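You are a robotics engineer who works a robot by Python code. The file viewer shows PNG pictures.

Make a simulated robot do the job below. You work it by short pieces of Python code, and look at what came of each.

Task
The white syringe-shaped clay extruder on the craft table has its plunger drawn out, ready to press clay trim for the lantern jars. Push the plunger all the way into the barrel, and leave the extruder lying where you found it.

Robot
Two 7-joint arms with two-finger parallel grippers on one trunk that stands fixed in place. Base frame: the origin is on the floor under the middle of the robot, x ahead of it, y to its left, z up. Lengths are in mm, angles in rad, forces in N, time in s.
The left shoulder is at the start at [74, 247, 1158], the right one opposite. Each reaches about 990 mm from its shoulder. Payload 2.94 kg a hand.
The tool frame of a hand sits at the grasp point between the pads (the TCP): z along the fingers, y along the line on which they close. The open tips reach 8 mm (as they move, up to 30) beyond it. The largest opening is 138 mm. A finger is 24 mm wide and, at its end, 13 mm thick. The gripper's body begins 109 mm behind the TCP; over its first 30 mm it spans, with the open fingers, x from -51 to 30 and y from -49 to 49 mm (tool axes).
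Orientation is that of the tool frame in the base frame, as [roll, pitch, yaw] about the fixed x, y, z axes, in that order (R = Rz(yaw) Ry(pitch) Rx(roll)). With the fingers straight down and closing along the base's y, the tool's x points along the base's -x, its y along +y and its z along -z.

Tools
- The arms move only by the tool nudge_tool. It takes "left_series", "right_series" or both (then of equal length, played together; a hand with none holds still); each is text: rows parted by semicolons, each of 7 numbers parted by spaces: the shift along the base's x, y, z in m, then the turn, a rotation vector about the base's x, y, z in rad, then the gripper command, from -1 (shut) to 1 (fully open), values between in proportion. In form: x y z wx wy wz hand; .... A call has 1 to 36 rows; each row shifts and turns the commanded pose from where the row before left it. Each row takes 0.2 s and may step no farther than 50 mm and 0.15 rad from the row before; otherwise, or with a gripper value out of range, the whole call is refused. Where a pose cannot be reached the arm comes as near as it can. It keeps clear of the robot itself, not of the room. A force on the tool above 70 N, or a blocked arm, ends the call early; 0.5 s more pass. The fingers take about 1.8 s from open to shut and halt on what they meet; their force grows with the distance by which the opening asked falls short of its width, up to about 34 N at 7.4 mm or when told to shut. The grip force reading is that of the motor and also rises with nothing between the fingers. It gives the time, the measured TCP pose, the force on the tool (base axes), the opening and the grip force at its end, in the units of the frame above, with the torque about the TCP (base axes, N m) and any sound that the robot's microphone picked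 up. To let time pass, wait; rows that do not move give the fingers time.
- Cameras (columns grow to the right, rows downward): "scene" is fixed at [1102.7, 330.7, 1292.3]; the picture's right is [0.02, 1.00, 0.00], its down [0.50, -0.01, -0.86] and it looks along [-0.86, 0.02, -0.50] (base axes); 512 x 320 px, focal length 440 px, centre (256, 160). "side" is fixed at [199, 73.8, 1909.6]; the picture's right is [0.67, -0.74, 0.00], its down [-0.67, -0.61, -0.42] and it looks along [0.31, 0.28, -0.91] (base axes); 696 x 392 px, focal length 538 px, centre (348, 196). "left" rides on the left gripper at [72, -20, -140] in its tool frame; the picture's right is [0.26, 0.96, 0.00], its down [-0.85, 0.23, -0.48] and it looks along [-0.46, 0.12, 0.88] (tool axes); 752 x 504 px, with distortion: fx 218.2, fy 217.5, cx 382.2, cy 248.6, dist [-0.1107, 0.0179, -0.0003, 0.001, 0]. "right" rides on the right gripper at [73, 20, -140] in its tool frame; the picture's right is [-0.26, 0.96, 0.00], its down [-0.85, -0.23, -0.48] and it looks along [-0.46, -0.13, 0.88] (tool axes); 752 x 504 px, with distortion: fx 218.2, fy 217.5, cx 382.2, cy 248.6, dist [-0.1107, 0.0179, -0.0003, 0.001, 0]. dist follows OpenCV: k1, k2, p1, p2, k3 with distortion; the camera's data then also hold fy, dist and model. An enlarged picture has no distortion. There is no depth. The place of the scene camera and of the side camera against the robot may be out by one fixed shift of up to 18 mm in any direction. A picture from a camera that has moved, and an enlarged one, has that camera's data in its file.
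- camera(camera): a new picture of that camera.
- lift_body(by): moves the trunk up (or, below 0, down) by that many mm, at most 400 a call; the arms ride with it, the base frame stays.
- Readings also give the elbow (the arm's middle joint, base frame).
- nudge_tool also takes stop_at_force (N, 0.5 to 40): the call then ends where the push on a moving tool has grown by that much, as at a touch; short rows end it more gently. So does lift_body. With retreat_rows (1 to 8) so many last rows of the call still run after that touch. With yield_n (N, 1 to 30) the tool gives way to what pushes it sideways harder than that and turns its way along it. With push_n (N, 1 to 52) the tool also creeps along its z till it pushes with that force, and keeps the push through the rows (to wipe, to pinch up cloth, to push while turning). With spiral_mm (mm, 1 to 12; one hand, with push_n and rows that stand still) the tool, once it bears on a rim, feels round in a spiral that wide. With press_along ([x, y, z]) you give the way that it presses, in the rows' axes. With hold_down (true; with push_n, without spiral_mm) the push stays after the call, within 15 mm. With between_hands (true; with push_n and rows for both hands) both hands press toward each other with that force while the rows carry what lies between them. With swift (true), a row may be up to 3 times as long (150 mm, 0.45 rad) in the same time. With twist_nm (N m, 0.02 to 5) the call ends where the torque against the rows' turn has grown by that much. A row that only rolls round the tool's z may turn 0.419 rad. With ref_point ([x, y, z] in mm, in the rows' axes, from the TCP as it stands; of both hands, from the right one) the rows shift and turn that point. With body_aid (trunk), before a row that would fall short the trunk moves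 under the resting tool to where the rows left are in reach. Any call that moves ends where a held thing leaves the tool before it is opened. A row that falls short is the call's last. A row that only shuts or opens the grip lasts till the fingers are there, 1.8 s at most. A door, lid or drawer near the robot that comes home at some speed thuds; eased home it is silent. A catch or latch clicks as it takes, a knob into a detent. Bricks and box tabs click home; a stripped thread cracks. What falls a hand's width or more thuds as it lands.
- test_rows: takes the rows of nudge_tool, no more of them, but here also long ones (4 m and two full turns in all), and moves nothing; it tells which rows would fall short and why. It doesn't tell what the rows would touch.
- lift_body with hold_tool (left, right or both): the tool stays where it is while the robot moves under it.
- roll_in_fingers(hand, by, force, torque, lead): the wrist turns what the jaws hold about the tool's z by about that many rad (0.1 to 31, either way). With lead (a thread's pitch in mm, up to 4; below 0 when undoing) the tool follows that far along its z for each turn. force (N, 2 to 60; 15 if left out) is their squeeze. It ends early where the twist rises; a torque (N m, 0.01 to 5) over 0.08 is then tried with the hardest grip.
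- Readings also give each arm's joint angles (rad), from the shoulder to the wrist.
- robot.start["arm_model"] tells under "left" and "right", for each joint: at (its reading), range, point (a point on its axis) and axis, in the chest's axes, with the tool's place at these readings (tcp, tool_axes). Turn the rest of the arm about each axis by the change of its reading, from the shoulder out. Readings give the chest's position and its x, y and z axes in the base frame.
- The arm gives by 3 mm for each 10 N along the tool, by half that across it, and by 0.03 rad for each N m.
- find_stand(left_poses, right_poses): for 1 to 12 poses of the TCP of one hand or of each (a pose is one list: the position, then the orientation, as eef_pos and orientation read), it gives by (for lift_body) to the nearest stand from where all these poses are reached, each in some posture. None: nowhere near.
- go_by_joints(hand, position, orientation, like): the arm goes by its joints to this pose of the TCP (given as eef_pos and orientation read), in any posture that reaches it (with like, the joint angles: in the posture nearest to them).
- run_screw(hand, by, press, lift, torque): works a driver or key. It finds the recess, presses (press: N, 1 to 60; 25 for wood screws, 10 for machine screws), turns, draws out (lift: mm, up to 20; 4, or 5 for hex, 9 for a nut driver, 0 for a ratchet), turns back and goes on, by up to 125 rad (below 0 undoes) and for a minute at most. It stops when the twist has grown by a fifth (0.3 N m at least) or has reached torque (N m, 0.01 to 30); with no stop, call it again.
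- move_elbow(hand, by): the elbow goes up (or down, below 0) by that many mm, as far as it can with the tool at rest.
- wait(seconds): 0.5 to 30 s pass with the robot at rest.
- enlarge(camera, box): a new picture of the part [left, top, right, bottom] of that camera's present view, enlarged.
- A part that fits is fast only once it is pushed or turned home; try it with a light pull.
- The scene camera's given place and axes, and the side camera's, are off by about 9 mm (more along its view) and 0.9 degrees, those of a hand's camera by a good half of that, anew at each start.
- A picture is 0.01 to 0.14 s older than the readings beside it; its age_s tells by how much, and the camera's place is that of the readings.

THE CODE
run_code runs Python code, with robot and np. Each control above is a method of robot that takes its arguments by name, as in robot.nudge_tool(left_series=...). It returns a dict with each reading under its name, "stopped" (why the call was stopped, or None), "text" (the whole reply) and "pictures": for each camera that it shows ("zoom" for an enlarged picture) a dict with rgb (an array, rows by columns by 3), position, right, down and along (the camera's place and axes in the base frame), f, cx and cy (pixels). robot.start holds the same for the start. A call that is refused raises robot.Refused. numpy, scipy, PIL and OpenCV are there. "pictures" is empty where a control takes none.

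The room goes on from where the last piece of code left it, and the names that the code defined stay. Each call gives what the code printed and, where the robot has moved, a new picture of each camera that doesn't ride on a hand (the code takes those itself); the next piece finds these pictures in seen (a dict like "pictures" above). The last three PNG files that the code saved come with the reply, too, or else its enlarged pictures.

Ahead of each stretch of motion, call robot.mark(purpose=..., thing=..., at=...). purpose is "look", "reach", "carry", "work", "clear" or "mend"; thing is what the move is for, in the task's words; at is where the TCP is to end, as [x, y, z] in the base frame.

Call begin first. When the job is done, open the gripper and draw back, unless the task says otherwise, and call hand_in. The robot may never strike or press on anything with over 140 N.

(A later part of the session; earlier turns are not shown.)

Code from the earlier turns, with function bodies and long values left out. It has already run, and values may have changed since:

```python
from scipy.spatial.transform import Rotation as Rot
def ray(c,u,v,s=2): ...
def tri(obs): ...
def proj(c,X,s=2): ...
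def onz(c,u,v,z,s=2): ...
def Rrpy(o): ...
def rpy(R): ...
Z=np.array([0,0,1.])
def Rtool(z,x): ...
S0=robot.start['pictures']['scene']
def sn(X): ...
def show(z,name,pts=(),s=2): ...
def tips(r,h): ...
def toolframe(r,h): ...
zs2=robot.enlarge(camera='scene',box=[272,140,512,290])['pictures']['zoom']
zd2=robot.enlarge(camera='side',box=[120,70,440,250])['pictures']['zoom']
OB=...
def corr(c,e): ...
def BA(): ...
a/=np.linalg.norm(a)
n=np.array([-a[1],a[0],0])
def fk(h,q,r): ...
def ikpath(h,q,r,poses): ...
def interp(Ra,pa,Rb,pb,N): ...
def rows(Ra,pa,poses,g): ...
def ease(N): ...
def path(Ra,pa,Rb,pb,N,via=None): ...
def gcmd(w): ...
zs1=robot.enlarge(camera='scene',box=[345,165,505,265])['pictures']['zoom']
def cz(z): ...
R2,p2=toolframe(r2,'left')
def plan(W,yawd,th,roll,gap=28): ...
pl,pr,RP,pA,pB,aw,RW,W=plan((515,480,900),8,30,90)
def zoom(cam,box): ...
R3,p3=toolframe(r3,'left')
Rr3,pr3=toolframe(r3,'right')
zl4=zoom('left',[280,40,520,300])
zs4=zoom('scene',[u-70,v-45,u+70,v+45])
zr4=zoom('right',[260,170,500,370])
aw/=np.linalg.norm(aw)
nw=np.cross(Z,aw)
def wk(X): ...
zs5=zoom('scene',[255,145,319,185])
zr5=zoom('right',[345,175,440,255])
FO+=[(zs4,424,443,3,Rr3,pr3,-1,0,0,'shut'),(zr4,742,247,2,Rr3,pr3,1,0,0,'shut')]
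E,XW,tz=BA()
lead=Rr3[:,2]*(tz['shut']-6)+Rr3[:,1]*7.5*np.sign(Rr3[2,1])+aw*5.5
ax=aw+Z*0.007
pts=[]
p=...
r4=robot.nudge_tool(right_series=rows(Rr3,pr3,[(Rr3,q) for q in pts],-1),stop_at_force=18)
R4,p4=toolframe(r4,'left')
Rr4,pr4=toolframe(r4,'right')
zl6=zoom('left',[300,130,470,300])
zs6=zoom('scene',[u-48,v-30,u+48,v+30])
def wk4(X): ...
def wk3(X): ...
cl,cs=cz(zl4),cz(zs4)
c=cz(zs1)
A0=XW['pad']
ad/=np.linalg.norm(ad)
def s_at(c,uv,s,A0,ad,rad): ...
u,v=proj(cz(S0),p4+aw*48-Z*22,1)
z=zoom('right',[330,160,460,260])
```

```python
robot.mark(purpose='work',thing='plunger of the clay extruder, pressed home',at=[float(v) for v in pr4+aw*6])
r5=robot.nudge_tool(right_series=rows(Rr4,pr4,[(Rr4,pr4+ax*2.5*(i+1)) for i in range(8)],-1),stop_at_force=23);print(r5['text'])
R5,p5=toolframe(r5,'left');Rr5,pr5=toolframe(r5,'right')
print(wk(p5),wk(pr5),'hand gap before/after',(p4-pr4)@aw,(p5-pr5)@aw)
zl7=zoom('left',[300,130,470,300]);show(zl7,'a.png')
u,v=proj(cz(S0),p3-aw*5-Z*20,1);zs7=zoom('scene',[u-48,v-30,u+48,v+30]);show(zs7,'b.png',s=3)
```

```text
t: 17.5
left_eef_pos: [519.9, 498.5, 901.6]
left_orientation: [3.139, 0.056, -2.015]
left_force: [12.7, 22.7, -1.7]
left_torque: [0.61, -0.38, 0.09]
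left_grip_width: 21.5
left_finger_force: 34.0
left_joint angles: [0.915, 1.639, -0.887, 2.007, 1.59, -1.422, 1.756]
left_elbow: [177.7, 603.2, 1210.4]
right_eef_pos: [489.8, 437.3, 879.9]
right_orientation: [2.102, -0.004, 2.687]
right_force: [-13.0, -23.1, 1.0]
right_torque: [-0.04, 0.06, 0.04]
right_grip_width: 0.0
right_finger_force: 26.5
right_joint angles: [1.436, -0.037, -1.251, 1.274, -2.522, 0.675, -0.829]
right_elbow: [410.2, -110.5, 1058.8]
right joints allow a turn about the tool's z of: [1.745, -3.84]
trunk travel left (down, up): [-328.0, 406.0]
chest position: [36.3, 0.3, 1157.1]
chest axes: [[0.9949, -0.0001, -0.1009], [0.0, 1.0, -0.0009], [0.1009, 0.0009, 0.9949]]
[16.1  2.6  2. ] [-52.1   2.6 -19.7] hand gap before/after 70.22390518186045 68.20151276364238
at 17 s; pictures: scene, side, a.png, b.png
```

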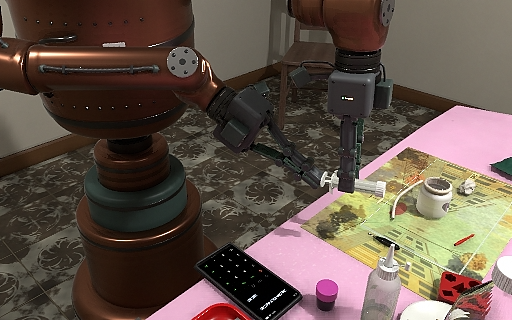

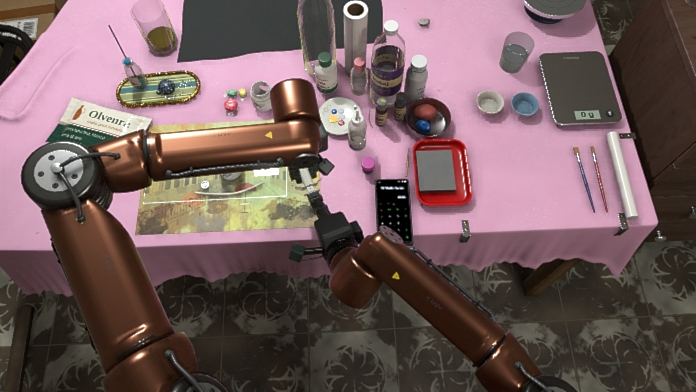

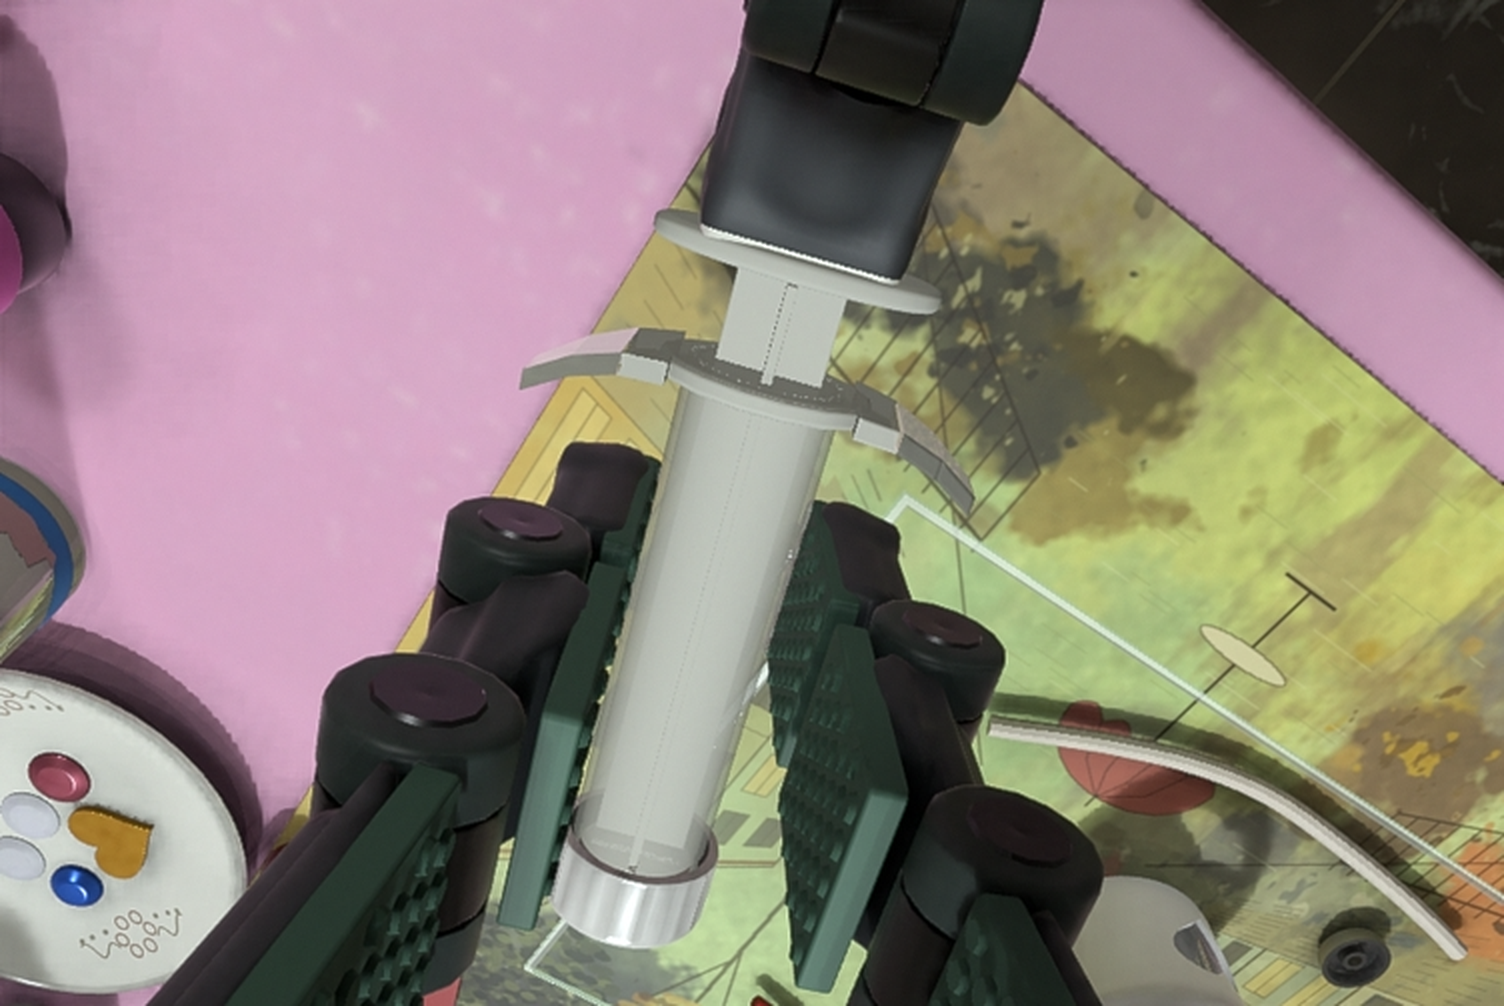

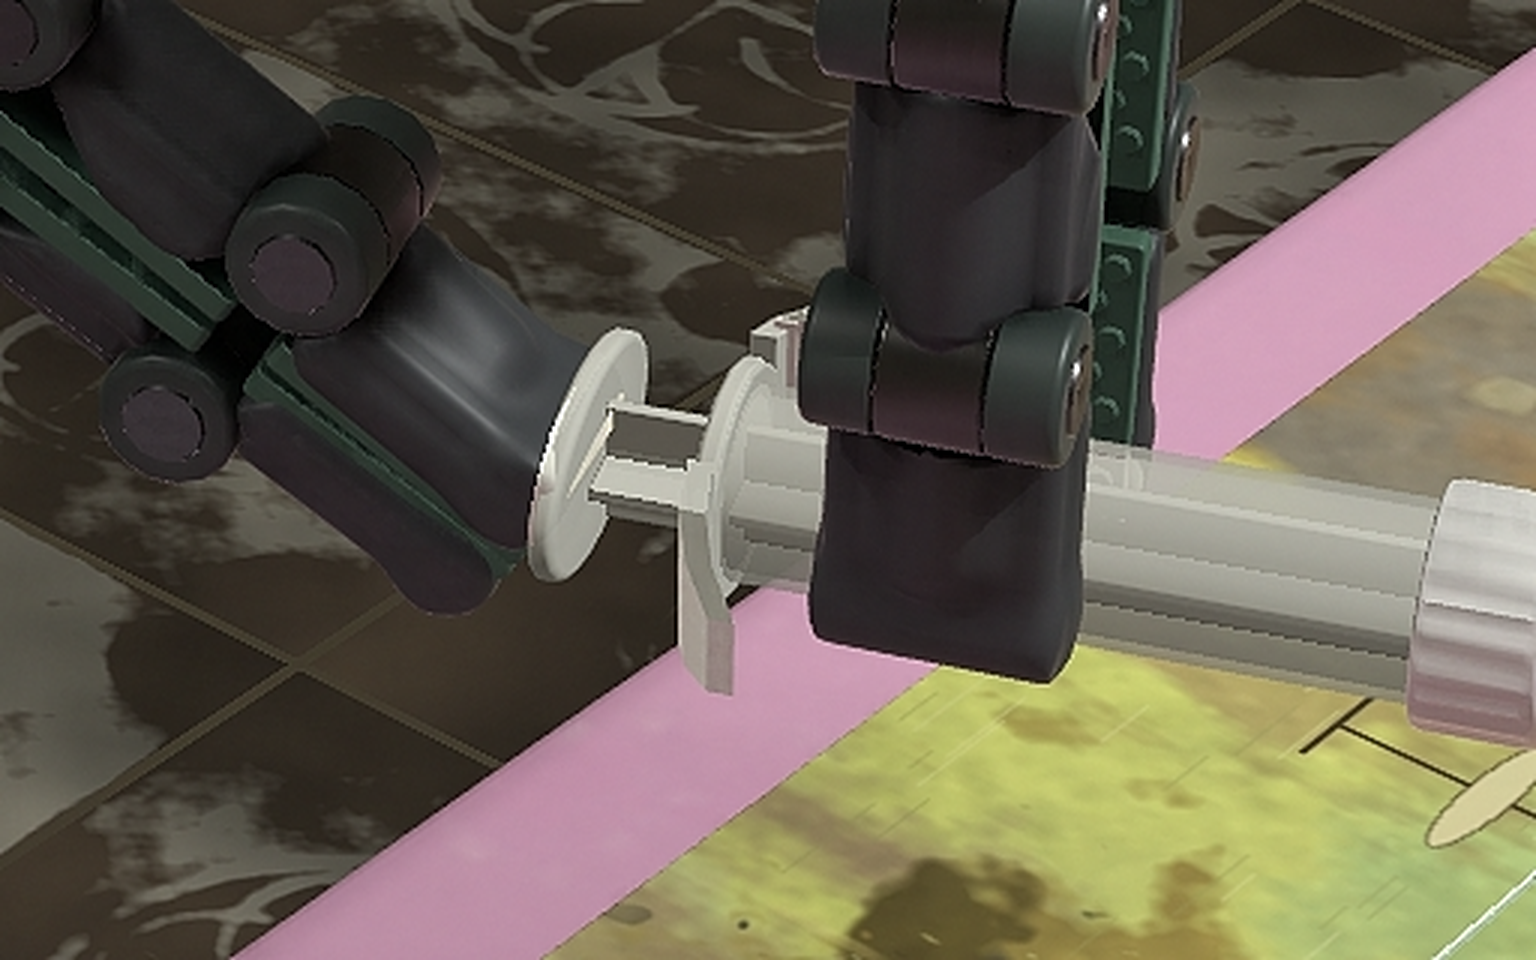

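```python
N=16
PL=p2-a*2.0-n*0.7
above=PL+Z*18
# left: waits 3 rows while the push is let off, then carries back
pl=[(RW,W)]*3+path(RW,W,R2,above,N-3,via=np.array([PL[0],PL[1],915.]))
endR=pr5-aw*150-nw*25+Z*50
pr=path(Rr5,pr5,Rr5,endR,N,via=pr5-aw*125)
gr=[-1]*6+[1]*(N-6)
ls=rows(RW,W,pl,-1);rs=rows(Rr5,pr5,pr,gr)
for (Rl,ql),(Rr,qr) in zip(pl,pr): print(np.round([(ql-W)@aw,ql[2],(qr-pr5)@aw,qr[2]-pr5[2]],1))
t=robot.test_rows(left_series=ls,right_series=rs);print(t['text'])
if t['text'].startswith('every row'):
    robot.mark(purpose='carry',thing='clay extruder, back to where it lay',at=[float(v) for v in PL])
    r6=robot.nudge_tool(left_series=ls,right_series=rs);print(r6['text'])
    R6,p6=toolframe(r6,'left');print('off target',(p6-above).round(1),Rot.from_matrix(R6@R2.T).as_rotvec().round(3))
    zl8=zoom('left',[300,130,470,300]);show(zl8,'a.png')
    zs8=zoom('scene',[345,165,505,265]);show(zs8,'b.png',s=3)
```

```text
[  0.  900.   -2.8   0. ]
[ 0.00e+00  9.00e+02 -1.06e+01  1.00e-01]
[ 0.00e+00  9.00e+02 -2.22e+01  4.00e-01]
[  4.7 900.5 -36.6   1.2]
[ 17.5 901.5 -52.6   2.7]
[ 35.7 902.  -69.1   5. ]
[ 56.7 901.1 -85.1   8.3]
[  78.   897.9 -100.    12.5]
[  97.5  891.6 -113.1   17.6]
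[ 113.8  882.3 -124.2   23.4]
[ 126.1  870.5 -133.    29.5]
[ 134.3  856.9 -139.7   35.6]
[ 138.9  843.2 -144.5   41.2]
[ 140.9  831.1 -147.7   45.8]
[ 141.5  822.6 -149.4   48.9]
[ 141.5  819.4 -150.    50. ]
every row is in reach
t: 21.2
left_eef_pos: [528.7, 641.5, 818.7]
left_orientation: [3.136, 0.023, -2.166]
left_force: [-0.1, -0.2, 0.5]
left_torque: [-0.02, 0.02, -0.01]
left_grip_width: 21.5
left_finger_force: 33.8
left_joint angles: [0.766, 1.573, -0.92, 1.58, 1.604, -1.274, 1.187]
left_elbow: [178.0, 606.6, 1170.5]
right_eef_pos: [450.4, 298.5, 930.9]
right_orientation: [2.092, -0.001, 2.685]
right_force: [-0.2, 0.0, -0.3]
right_torque: [0.01, -0.01, -0.01]
right_grip_width: 137.8
right_finger_force: 0.0
right_joint angles: [1.354, 0.314, -1.19, 1.876, -2.567, 0.915, -0.712]
right_elbow: [436.4, -242.0, 1058.3]
left joints allow a turn about the tool's z of: [4.189, -1.745]
right joints allow a turn about the tool's z of: [2.443, -3.491]
trunk travel left (down, up): [-328.0, 406.0]
chest position: [36.4, 0.1, 1157.1]
chest axes: [[0.9949, -0.0001, -0.1009], [0.0, 1.0, -0.0007], [0.1009, 0.0007, 0.9949]]
off target [ 2.3  9.4 -0.7] [ 0.025 -0.012 -0.001]
at 21 s; pictures: scene, side, a.png, b.png
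```

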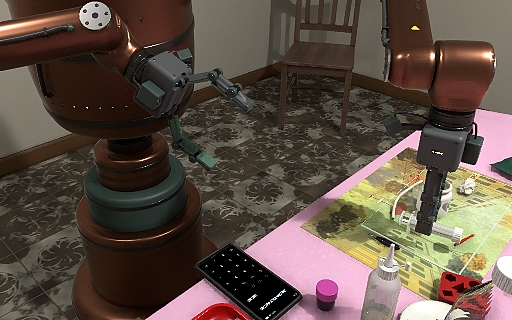

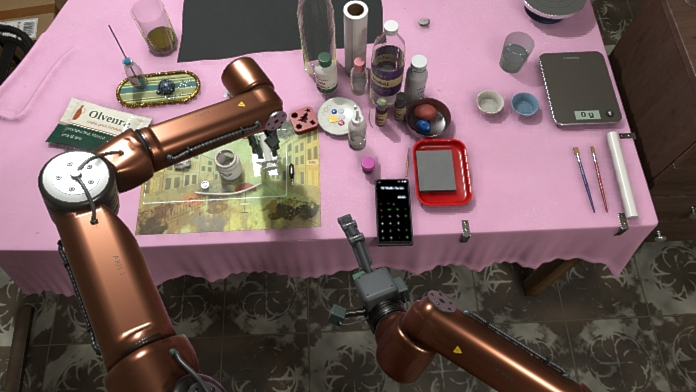

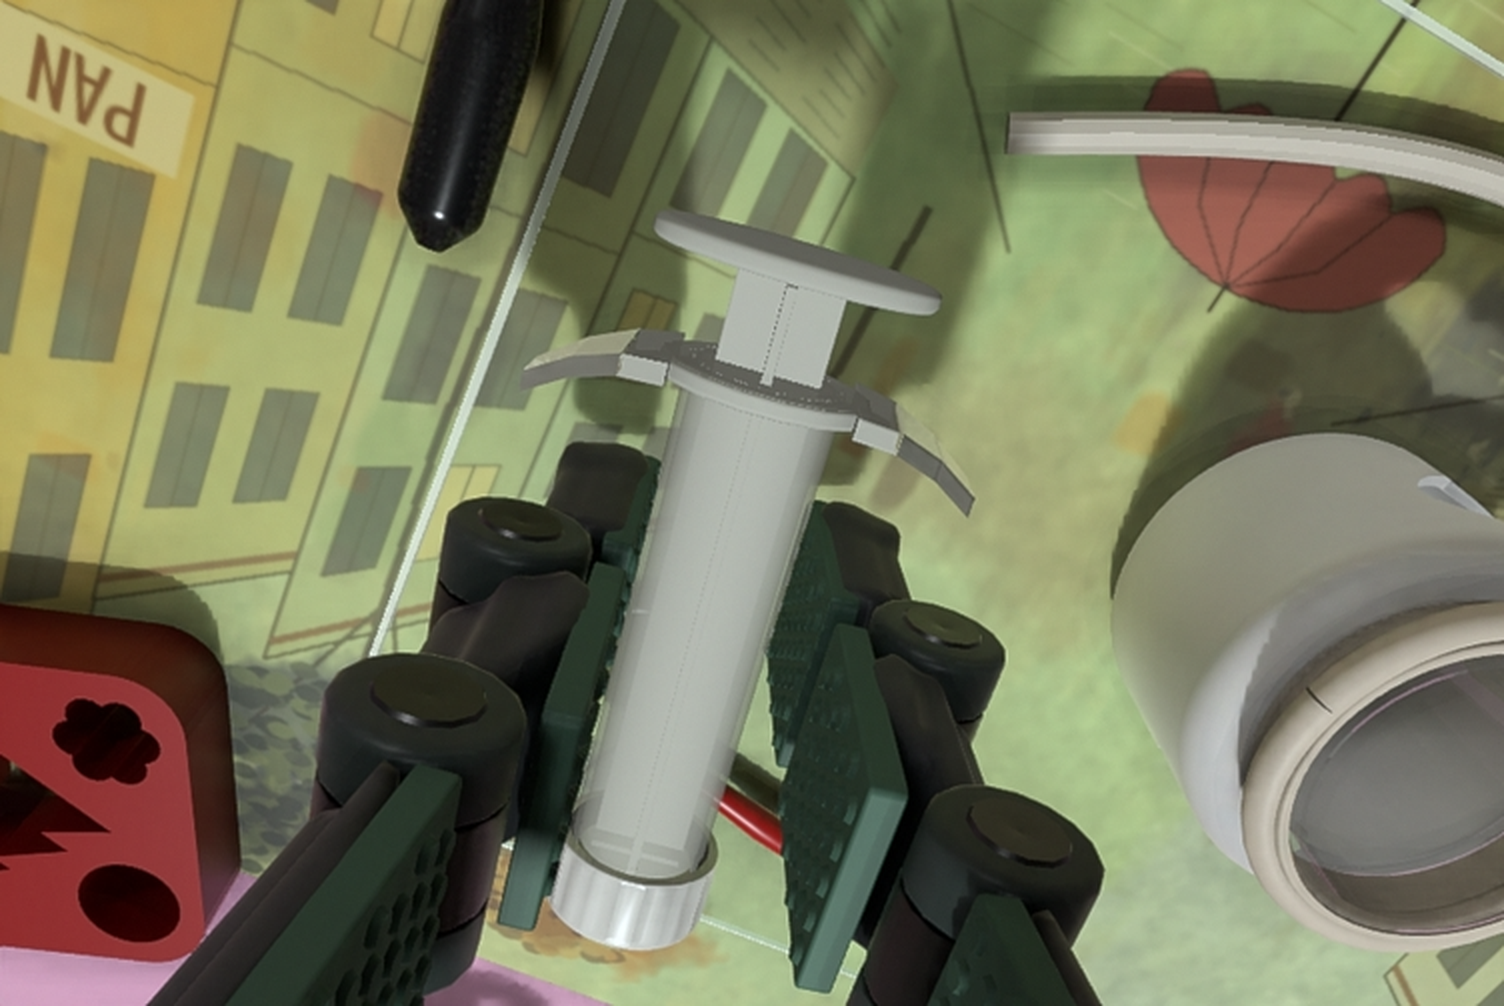

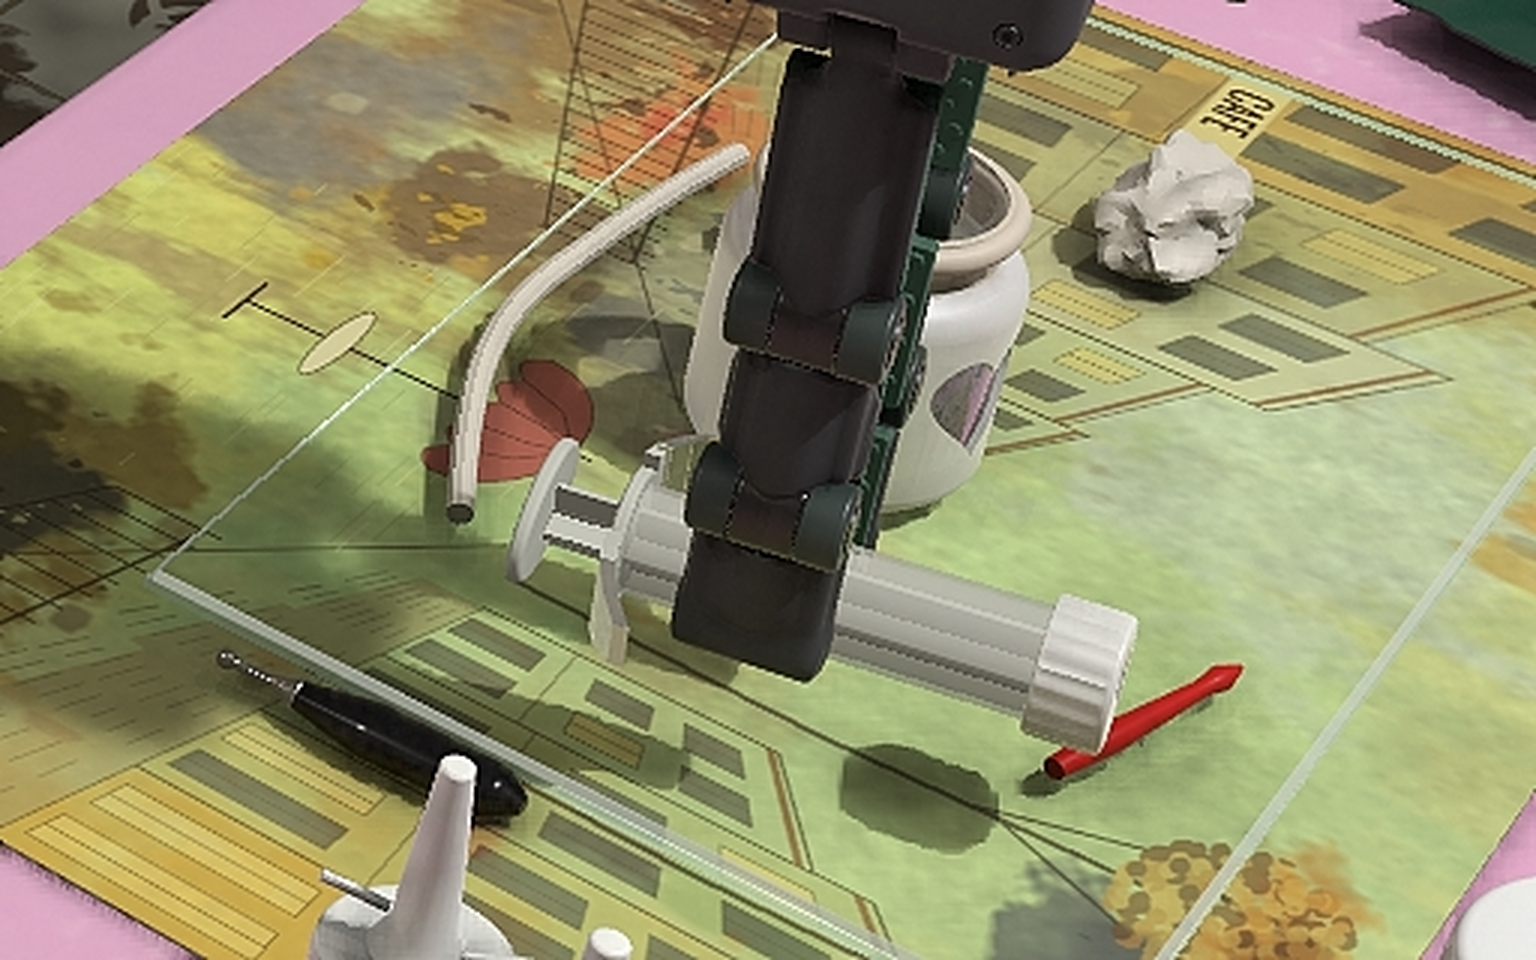

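```python
w=Rot.from_matrix(R2@R6.T).as_rotvec()
ps=[]
for f,zz in ((0.3,816.5),(0.65,813.5),(0.9,810),(1,806.5),(1,804),(1,802),(1,800.5),(1,799.5)):
    q=p6+(PL-p6)*f;q[2]=zz;ps.append((Rot.from_rotvec(w*f).as_matrix()@R6,q))
robot.mark(purpose='carry',thing='clay extruder, laid down where it lay',at=[float(v) for v in PL])
r7=robot.nudge_tool(left_series=rows(R6,p6,ps,-1),stop_at_force=3);print(r7['text'])
R7,p7=toolframe(r7,'left');print('off target',(p7-PL).round(1),Rot.from_matrix(R7@R2.T).as_rotvec().round(3))
zs9=zoom('scene',[345,165,505,265]);show(zs9,'b.png',s=3)
```

```text
t: 23.0
left_eef_pos: [527.0, 632.6, 802.3]
left_orientation: [3.138, -0.008, -2.167]
left_force: [0.9, 0.3, 3.2]
left_torque: [-0.07, 0.03, -0.02]
left_grip_width: 21.5
left_finger_force: 33.5
left_joint angles: [0.752, 1.548, -0.923, 1.569, 1.614, -1.269, 1.185]
left_elbow: [185.1, 607.9, 1162.8]
right_eef_pos: [450.6, 298.5, 931.2]
right_orientation: [2.091, -0.002, 2.685]
right_force: [-0.4, -0.1, 0.7]
right_torque: [-0.02, -0.02, 0.03]
right_grip_width: 137.8
right_finger_force: 0.0
right_joint angles: [1.354, 0.314, -1.19, 1.876, -2.567, 0.915, -0.712]
right_elbow: [438.4, -241.2, 1062.4]
left joints allow a turn about the tool's z of: [4.189, -1.745]
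trunk travel left (down, up): [-328.0, 406.0]
chest position: [36.2, 0.0, 1157.1]
chest axes: [[0.9949, -0.0001, -0.1007], [0.0, 1.0, -0.0006], [0.1007, 0.0006, 0.9949]]
off target [0.6 0.5 0.9] [-0.001  0.003 -0.002]
at 23 s; pictures: scene, side, b.png
```

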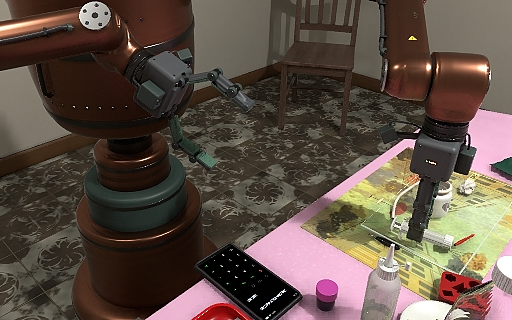

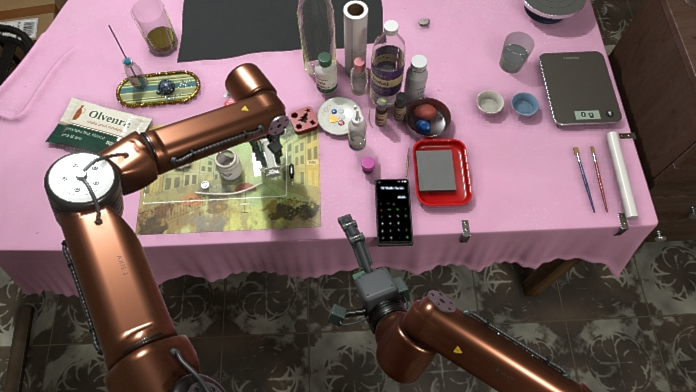

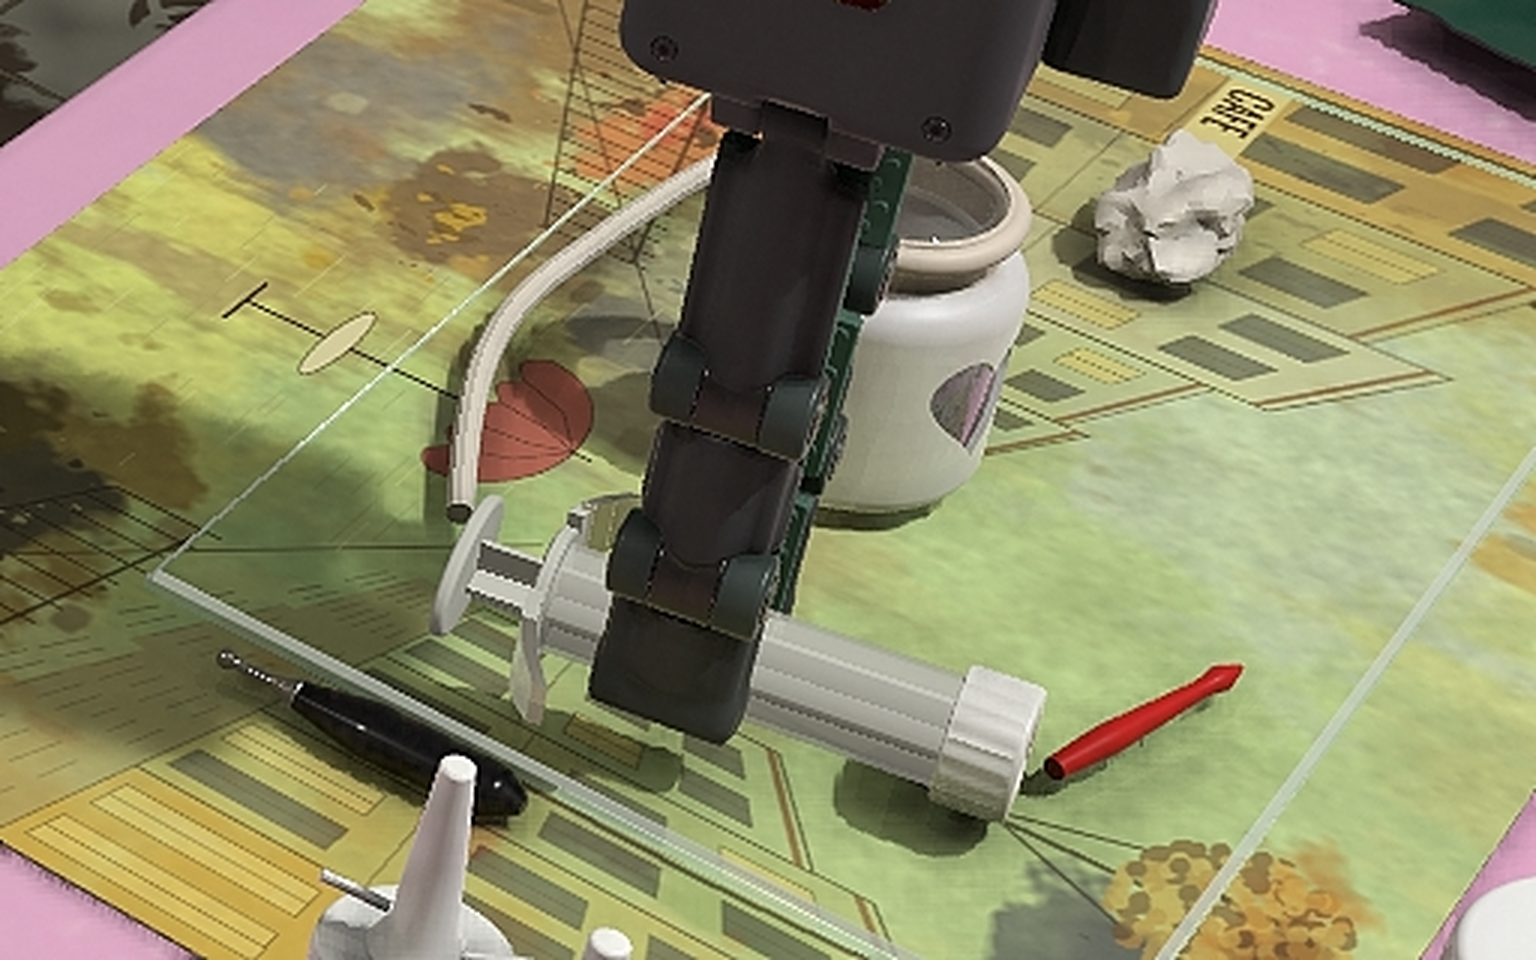

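```python
up=p7+Z*160
robot.mark(purpose='clear',thing='clay extruder',at=[float(v) for v in up])
ps=path(R7,p7,R7,up,10)
g=[gcmd(48) if q[2]<875 else 1 for _,q in ps]
ser='0 0 0 0 0 0 %.3f; '%gcmd(48)+rows(R7,p7,ps,g)
r8=robot.nudge_tool(left_series=ser);print(r8['text'])
zsF=zoom('scene',[345,165,505,265]);show(zsF,'a.png',s=3)
zdF=zoom('side',[215,110,335,200]);show(zdF,'b.png')
zlF=zoom('left',[320,140,460,280]);show(zlF,'c.png')
```

```text
t: 26.1
left_eef_pos: [526.0, 630.6, 960.2]
left_orientation: [3.141, -0.004, -2.166]
left_force: [0.4, -0.4, 0.6]
left_torque: [-0.03, 0.03, -0.02]
left_grip_width: 137.4
left_finger_force: 0.1
left_joint angles: [0.913, 1.677, -0.817, 1.607, 1.733, -1.529, 1.178]
left_elbow: [164.7, 605.5, 1227.5]
right_eef_pos: [450.7, 298.5, 931.1]
right_orientation: [2.094, -0.002, 2.685]
right_force: [0.0, 0.1, -0.5]
right_torque: [-0.01, -0.01, 0.0]
right_grip_width: 137.8
right_finger_force: 0.1
right_joint angles: [1.342, 0.312, -1.199, 1.868, -2.578, 0.902, -0.712]
right_elbow: [434.7, -242.4, 1066.0]
left joints allow a turn about the tool's z of: [4.189, -1.745]
trunk travel left (down, up): [-328.0, 406.0]
chest position: [35.4, 1.0, 1163.5]
chest axes: [[0.9954, -0.0001, -0.0962], [0.0, 1.0, -0.0007], [0.0962, 0.0007, 0.9954]]
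at 26 s; pictures: scene, side, a.png, b.png, c.png
```

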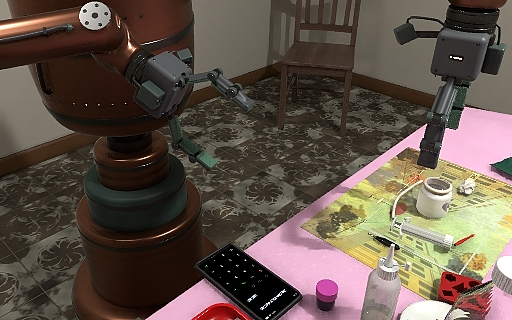

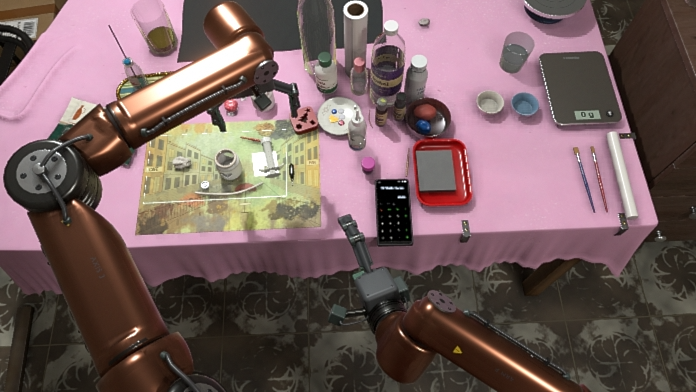

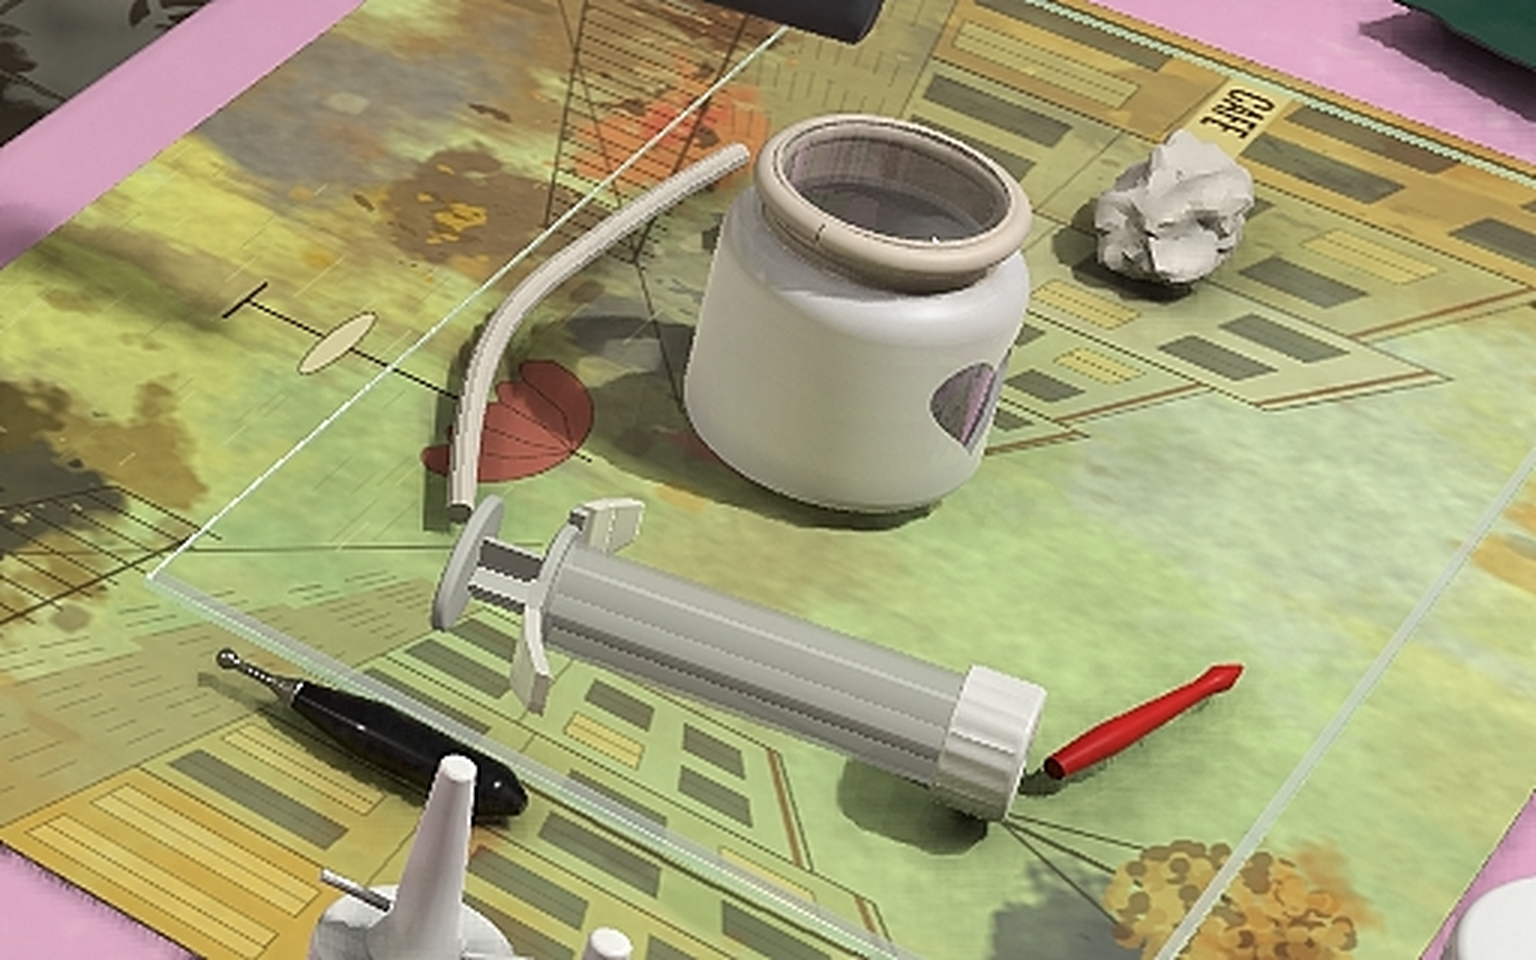

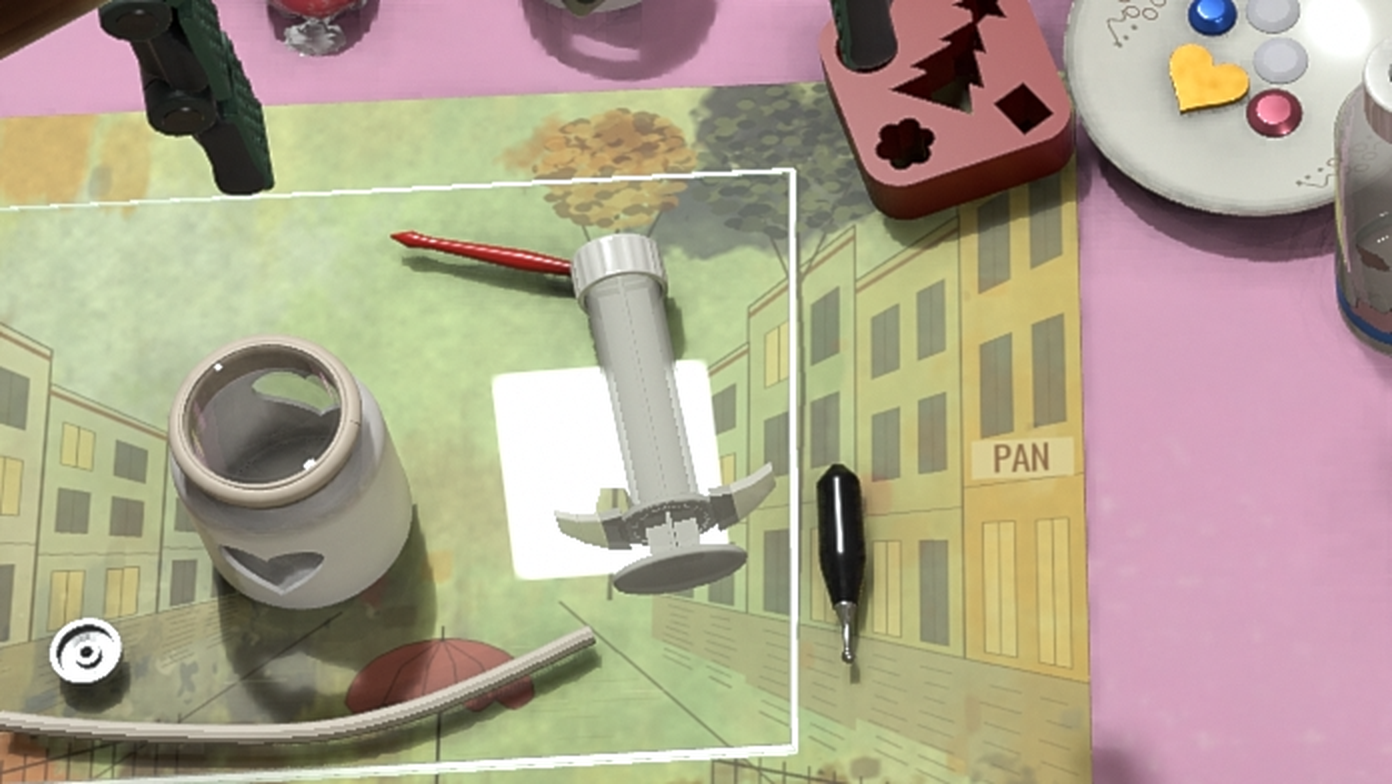

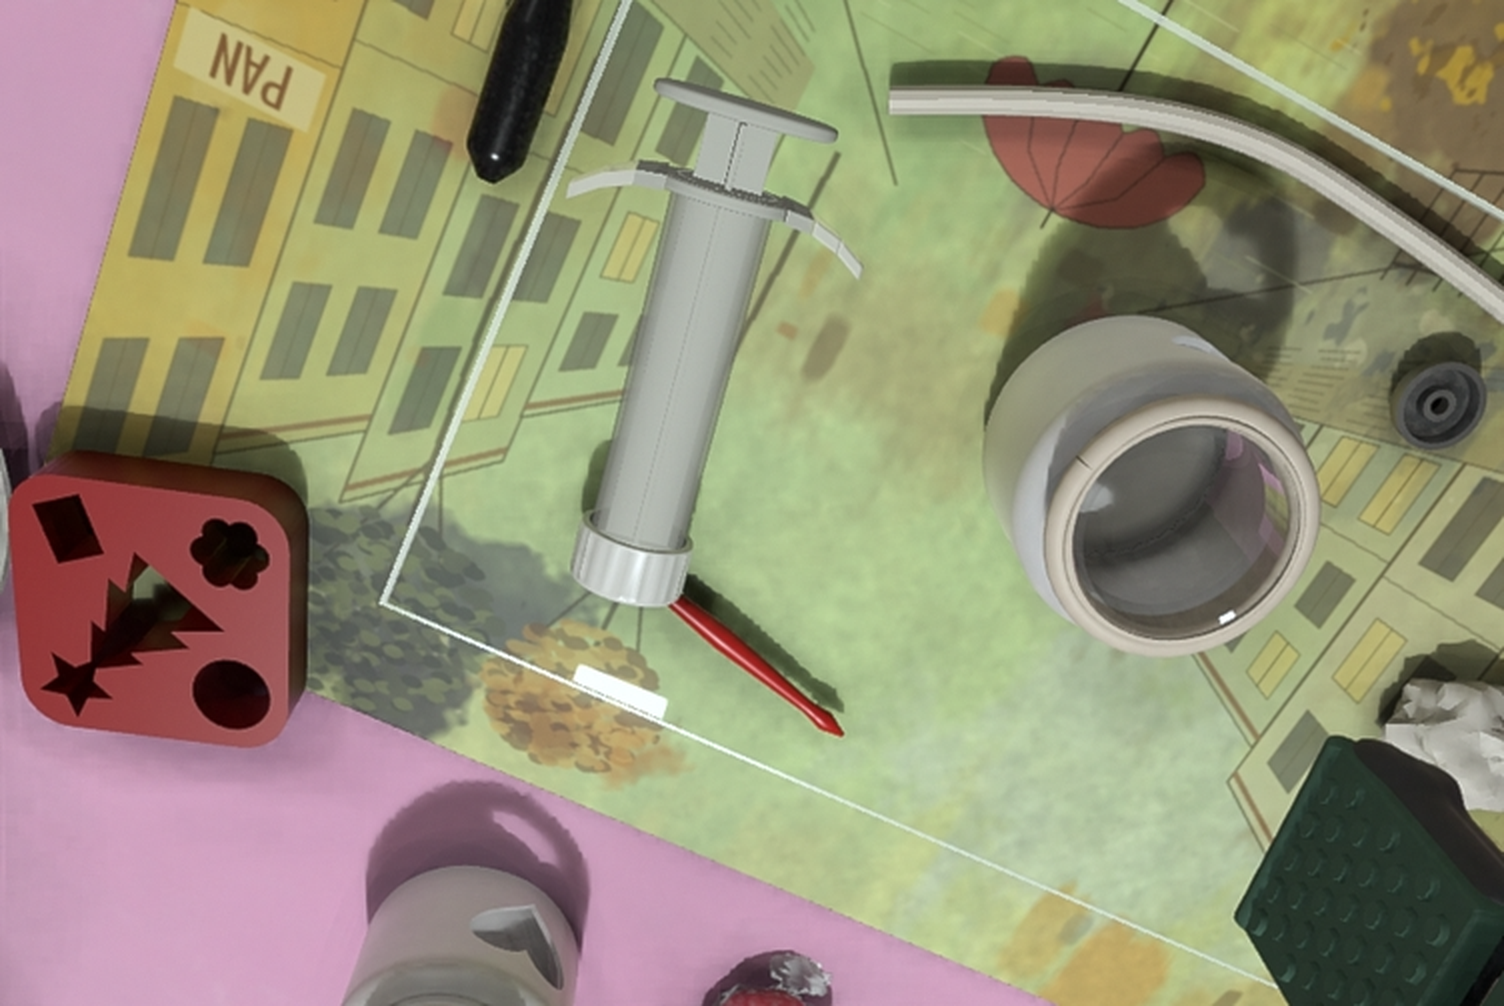

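Request:
hand_in()

```text
Handed in.
```

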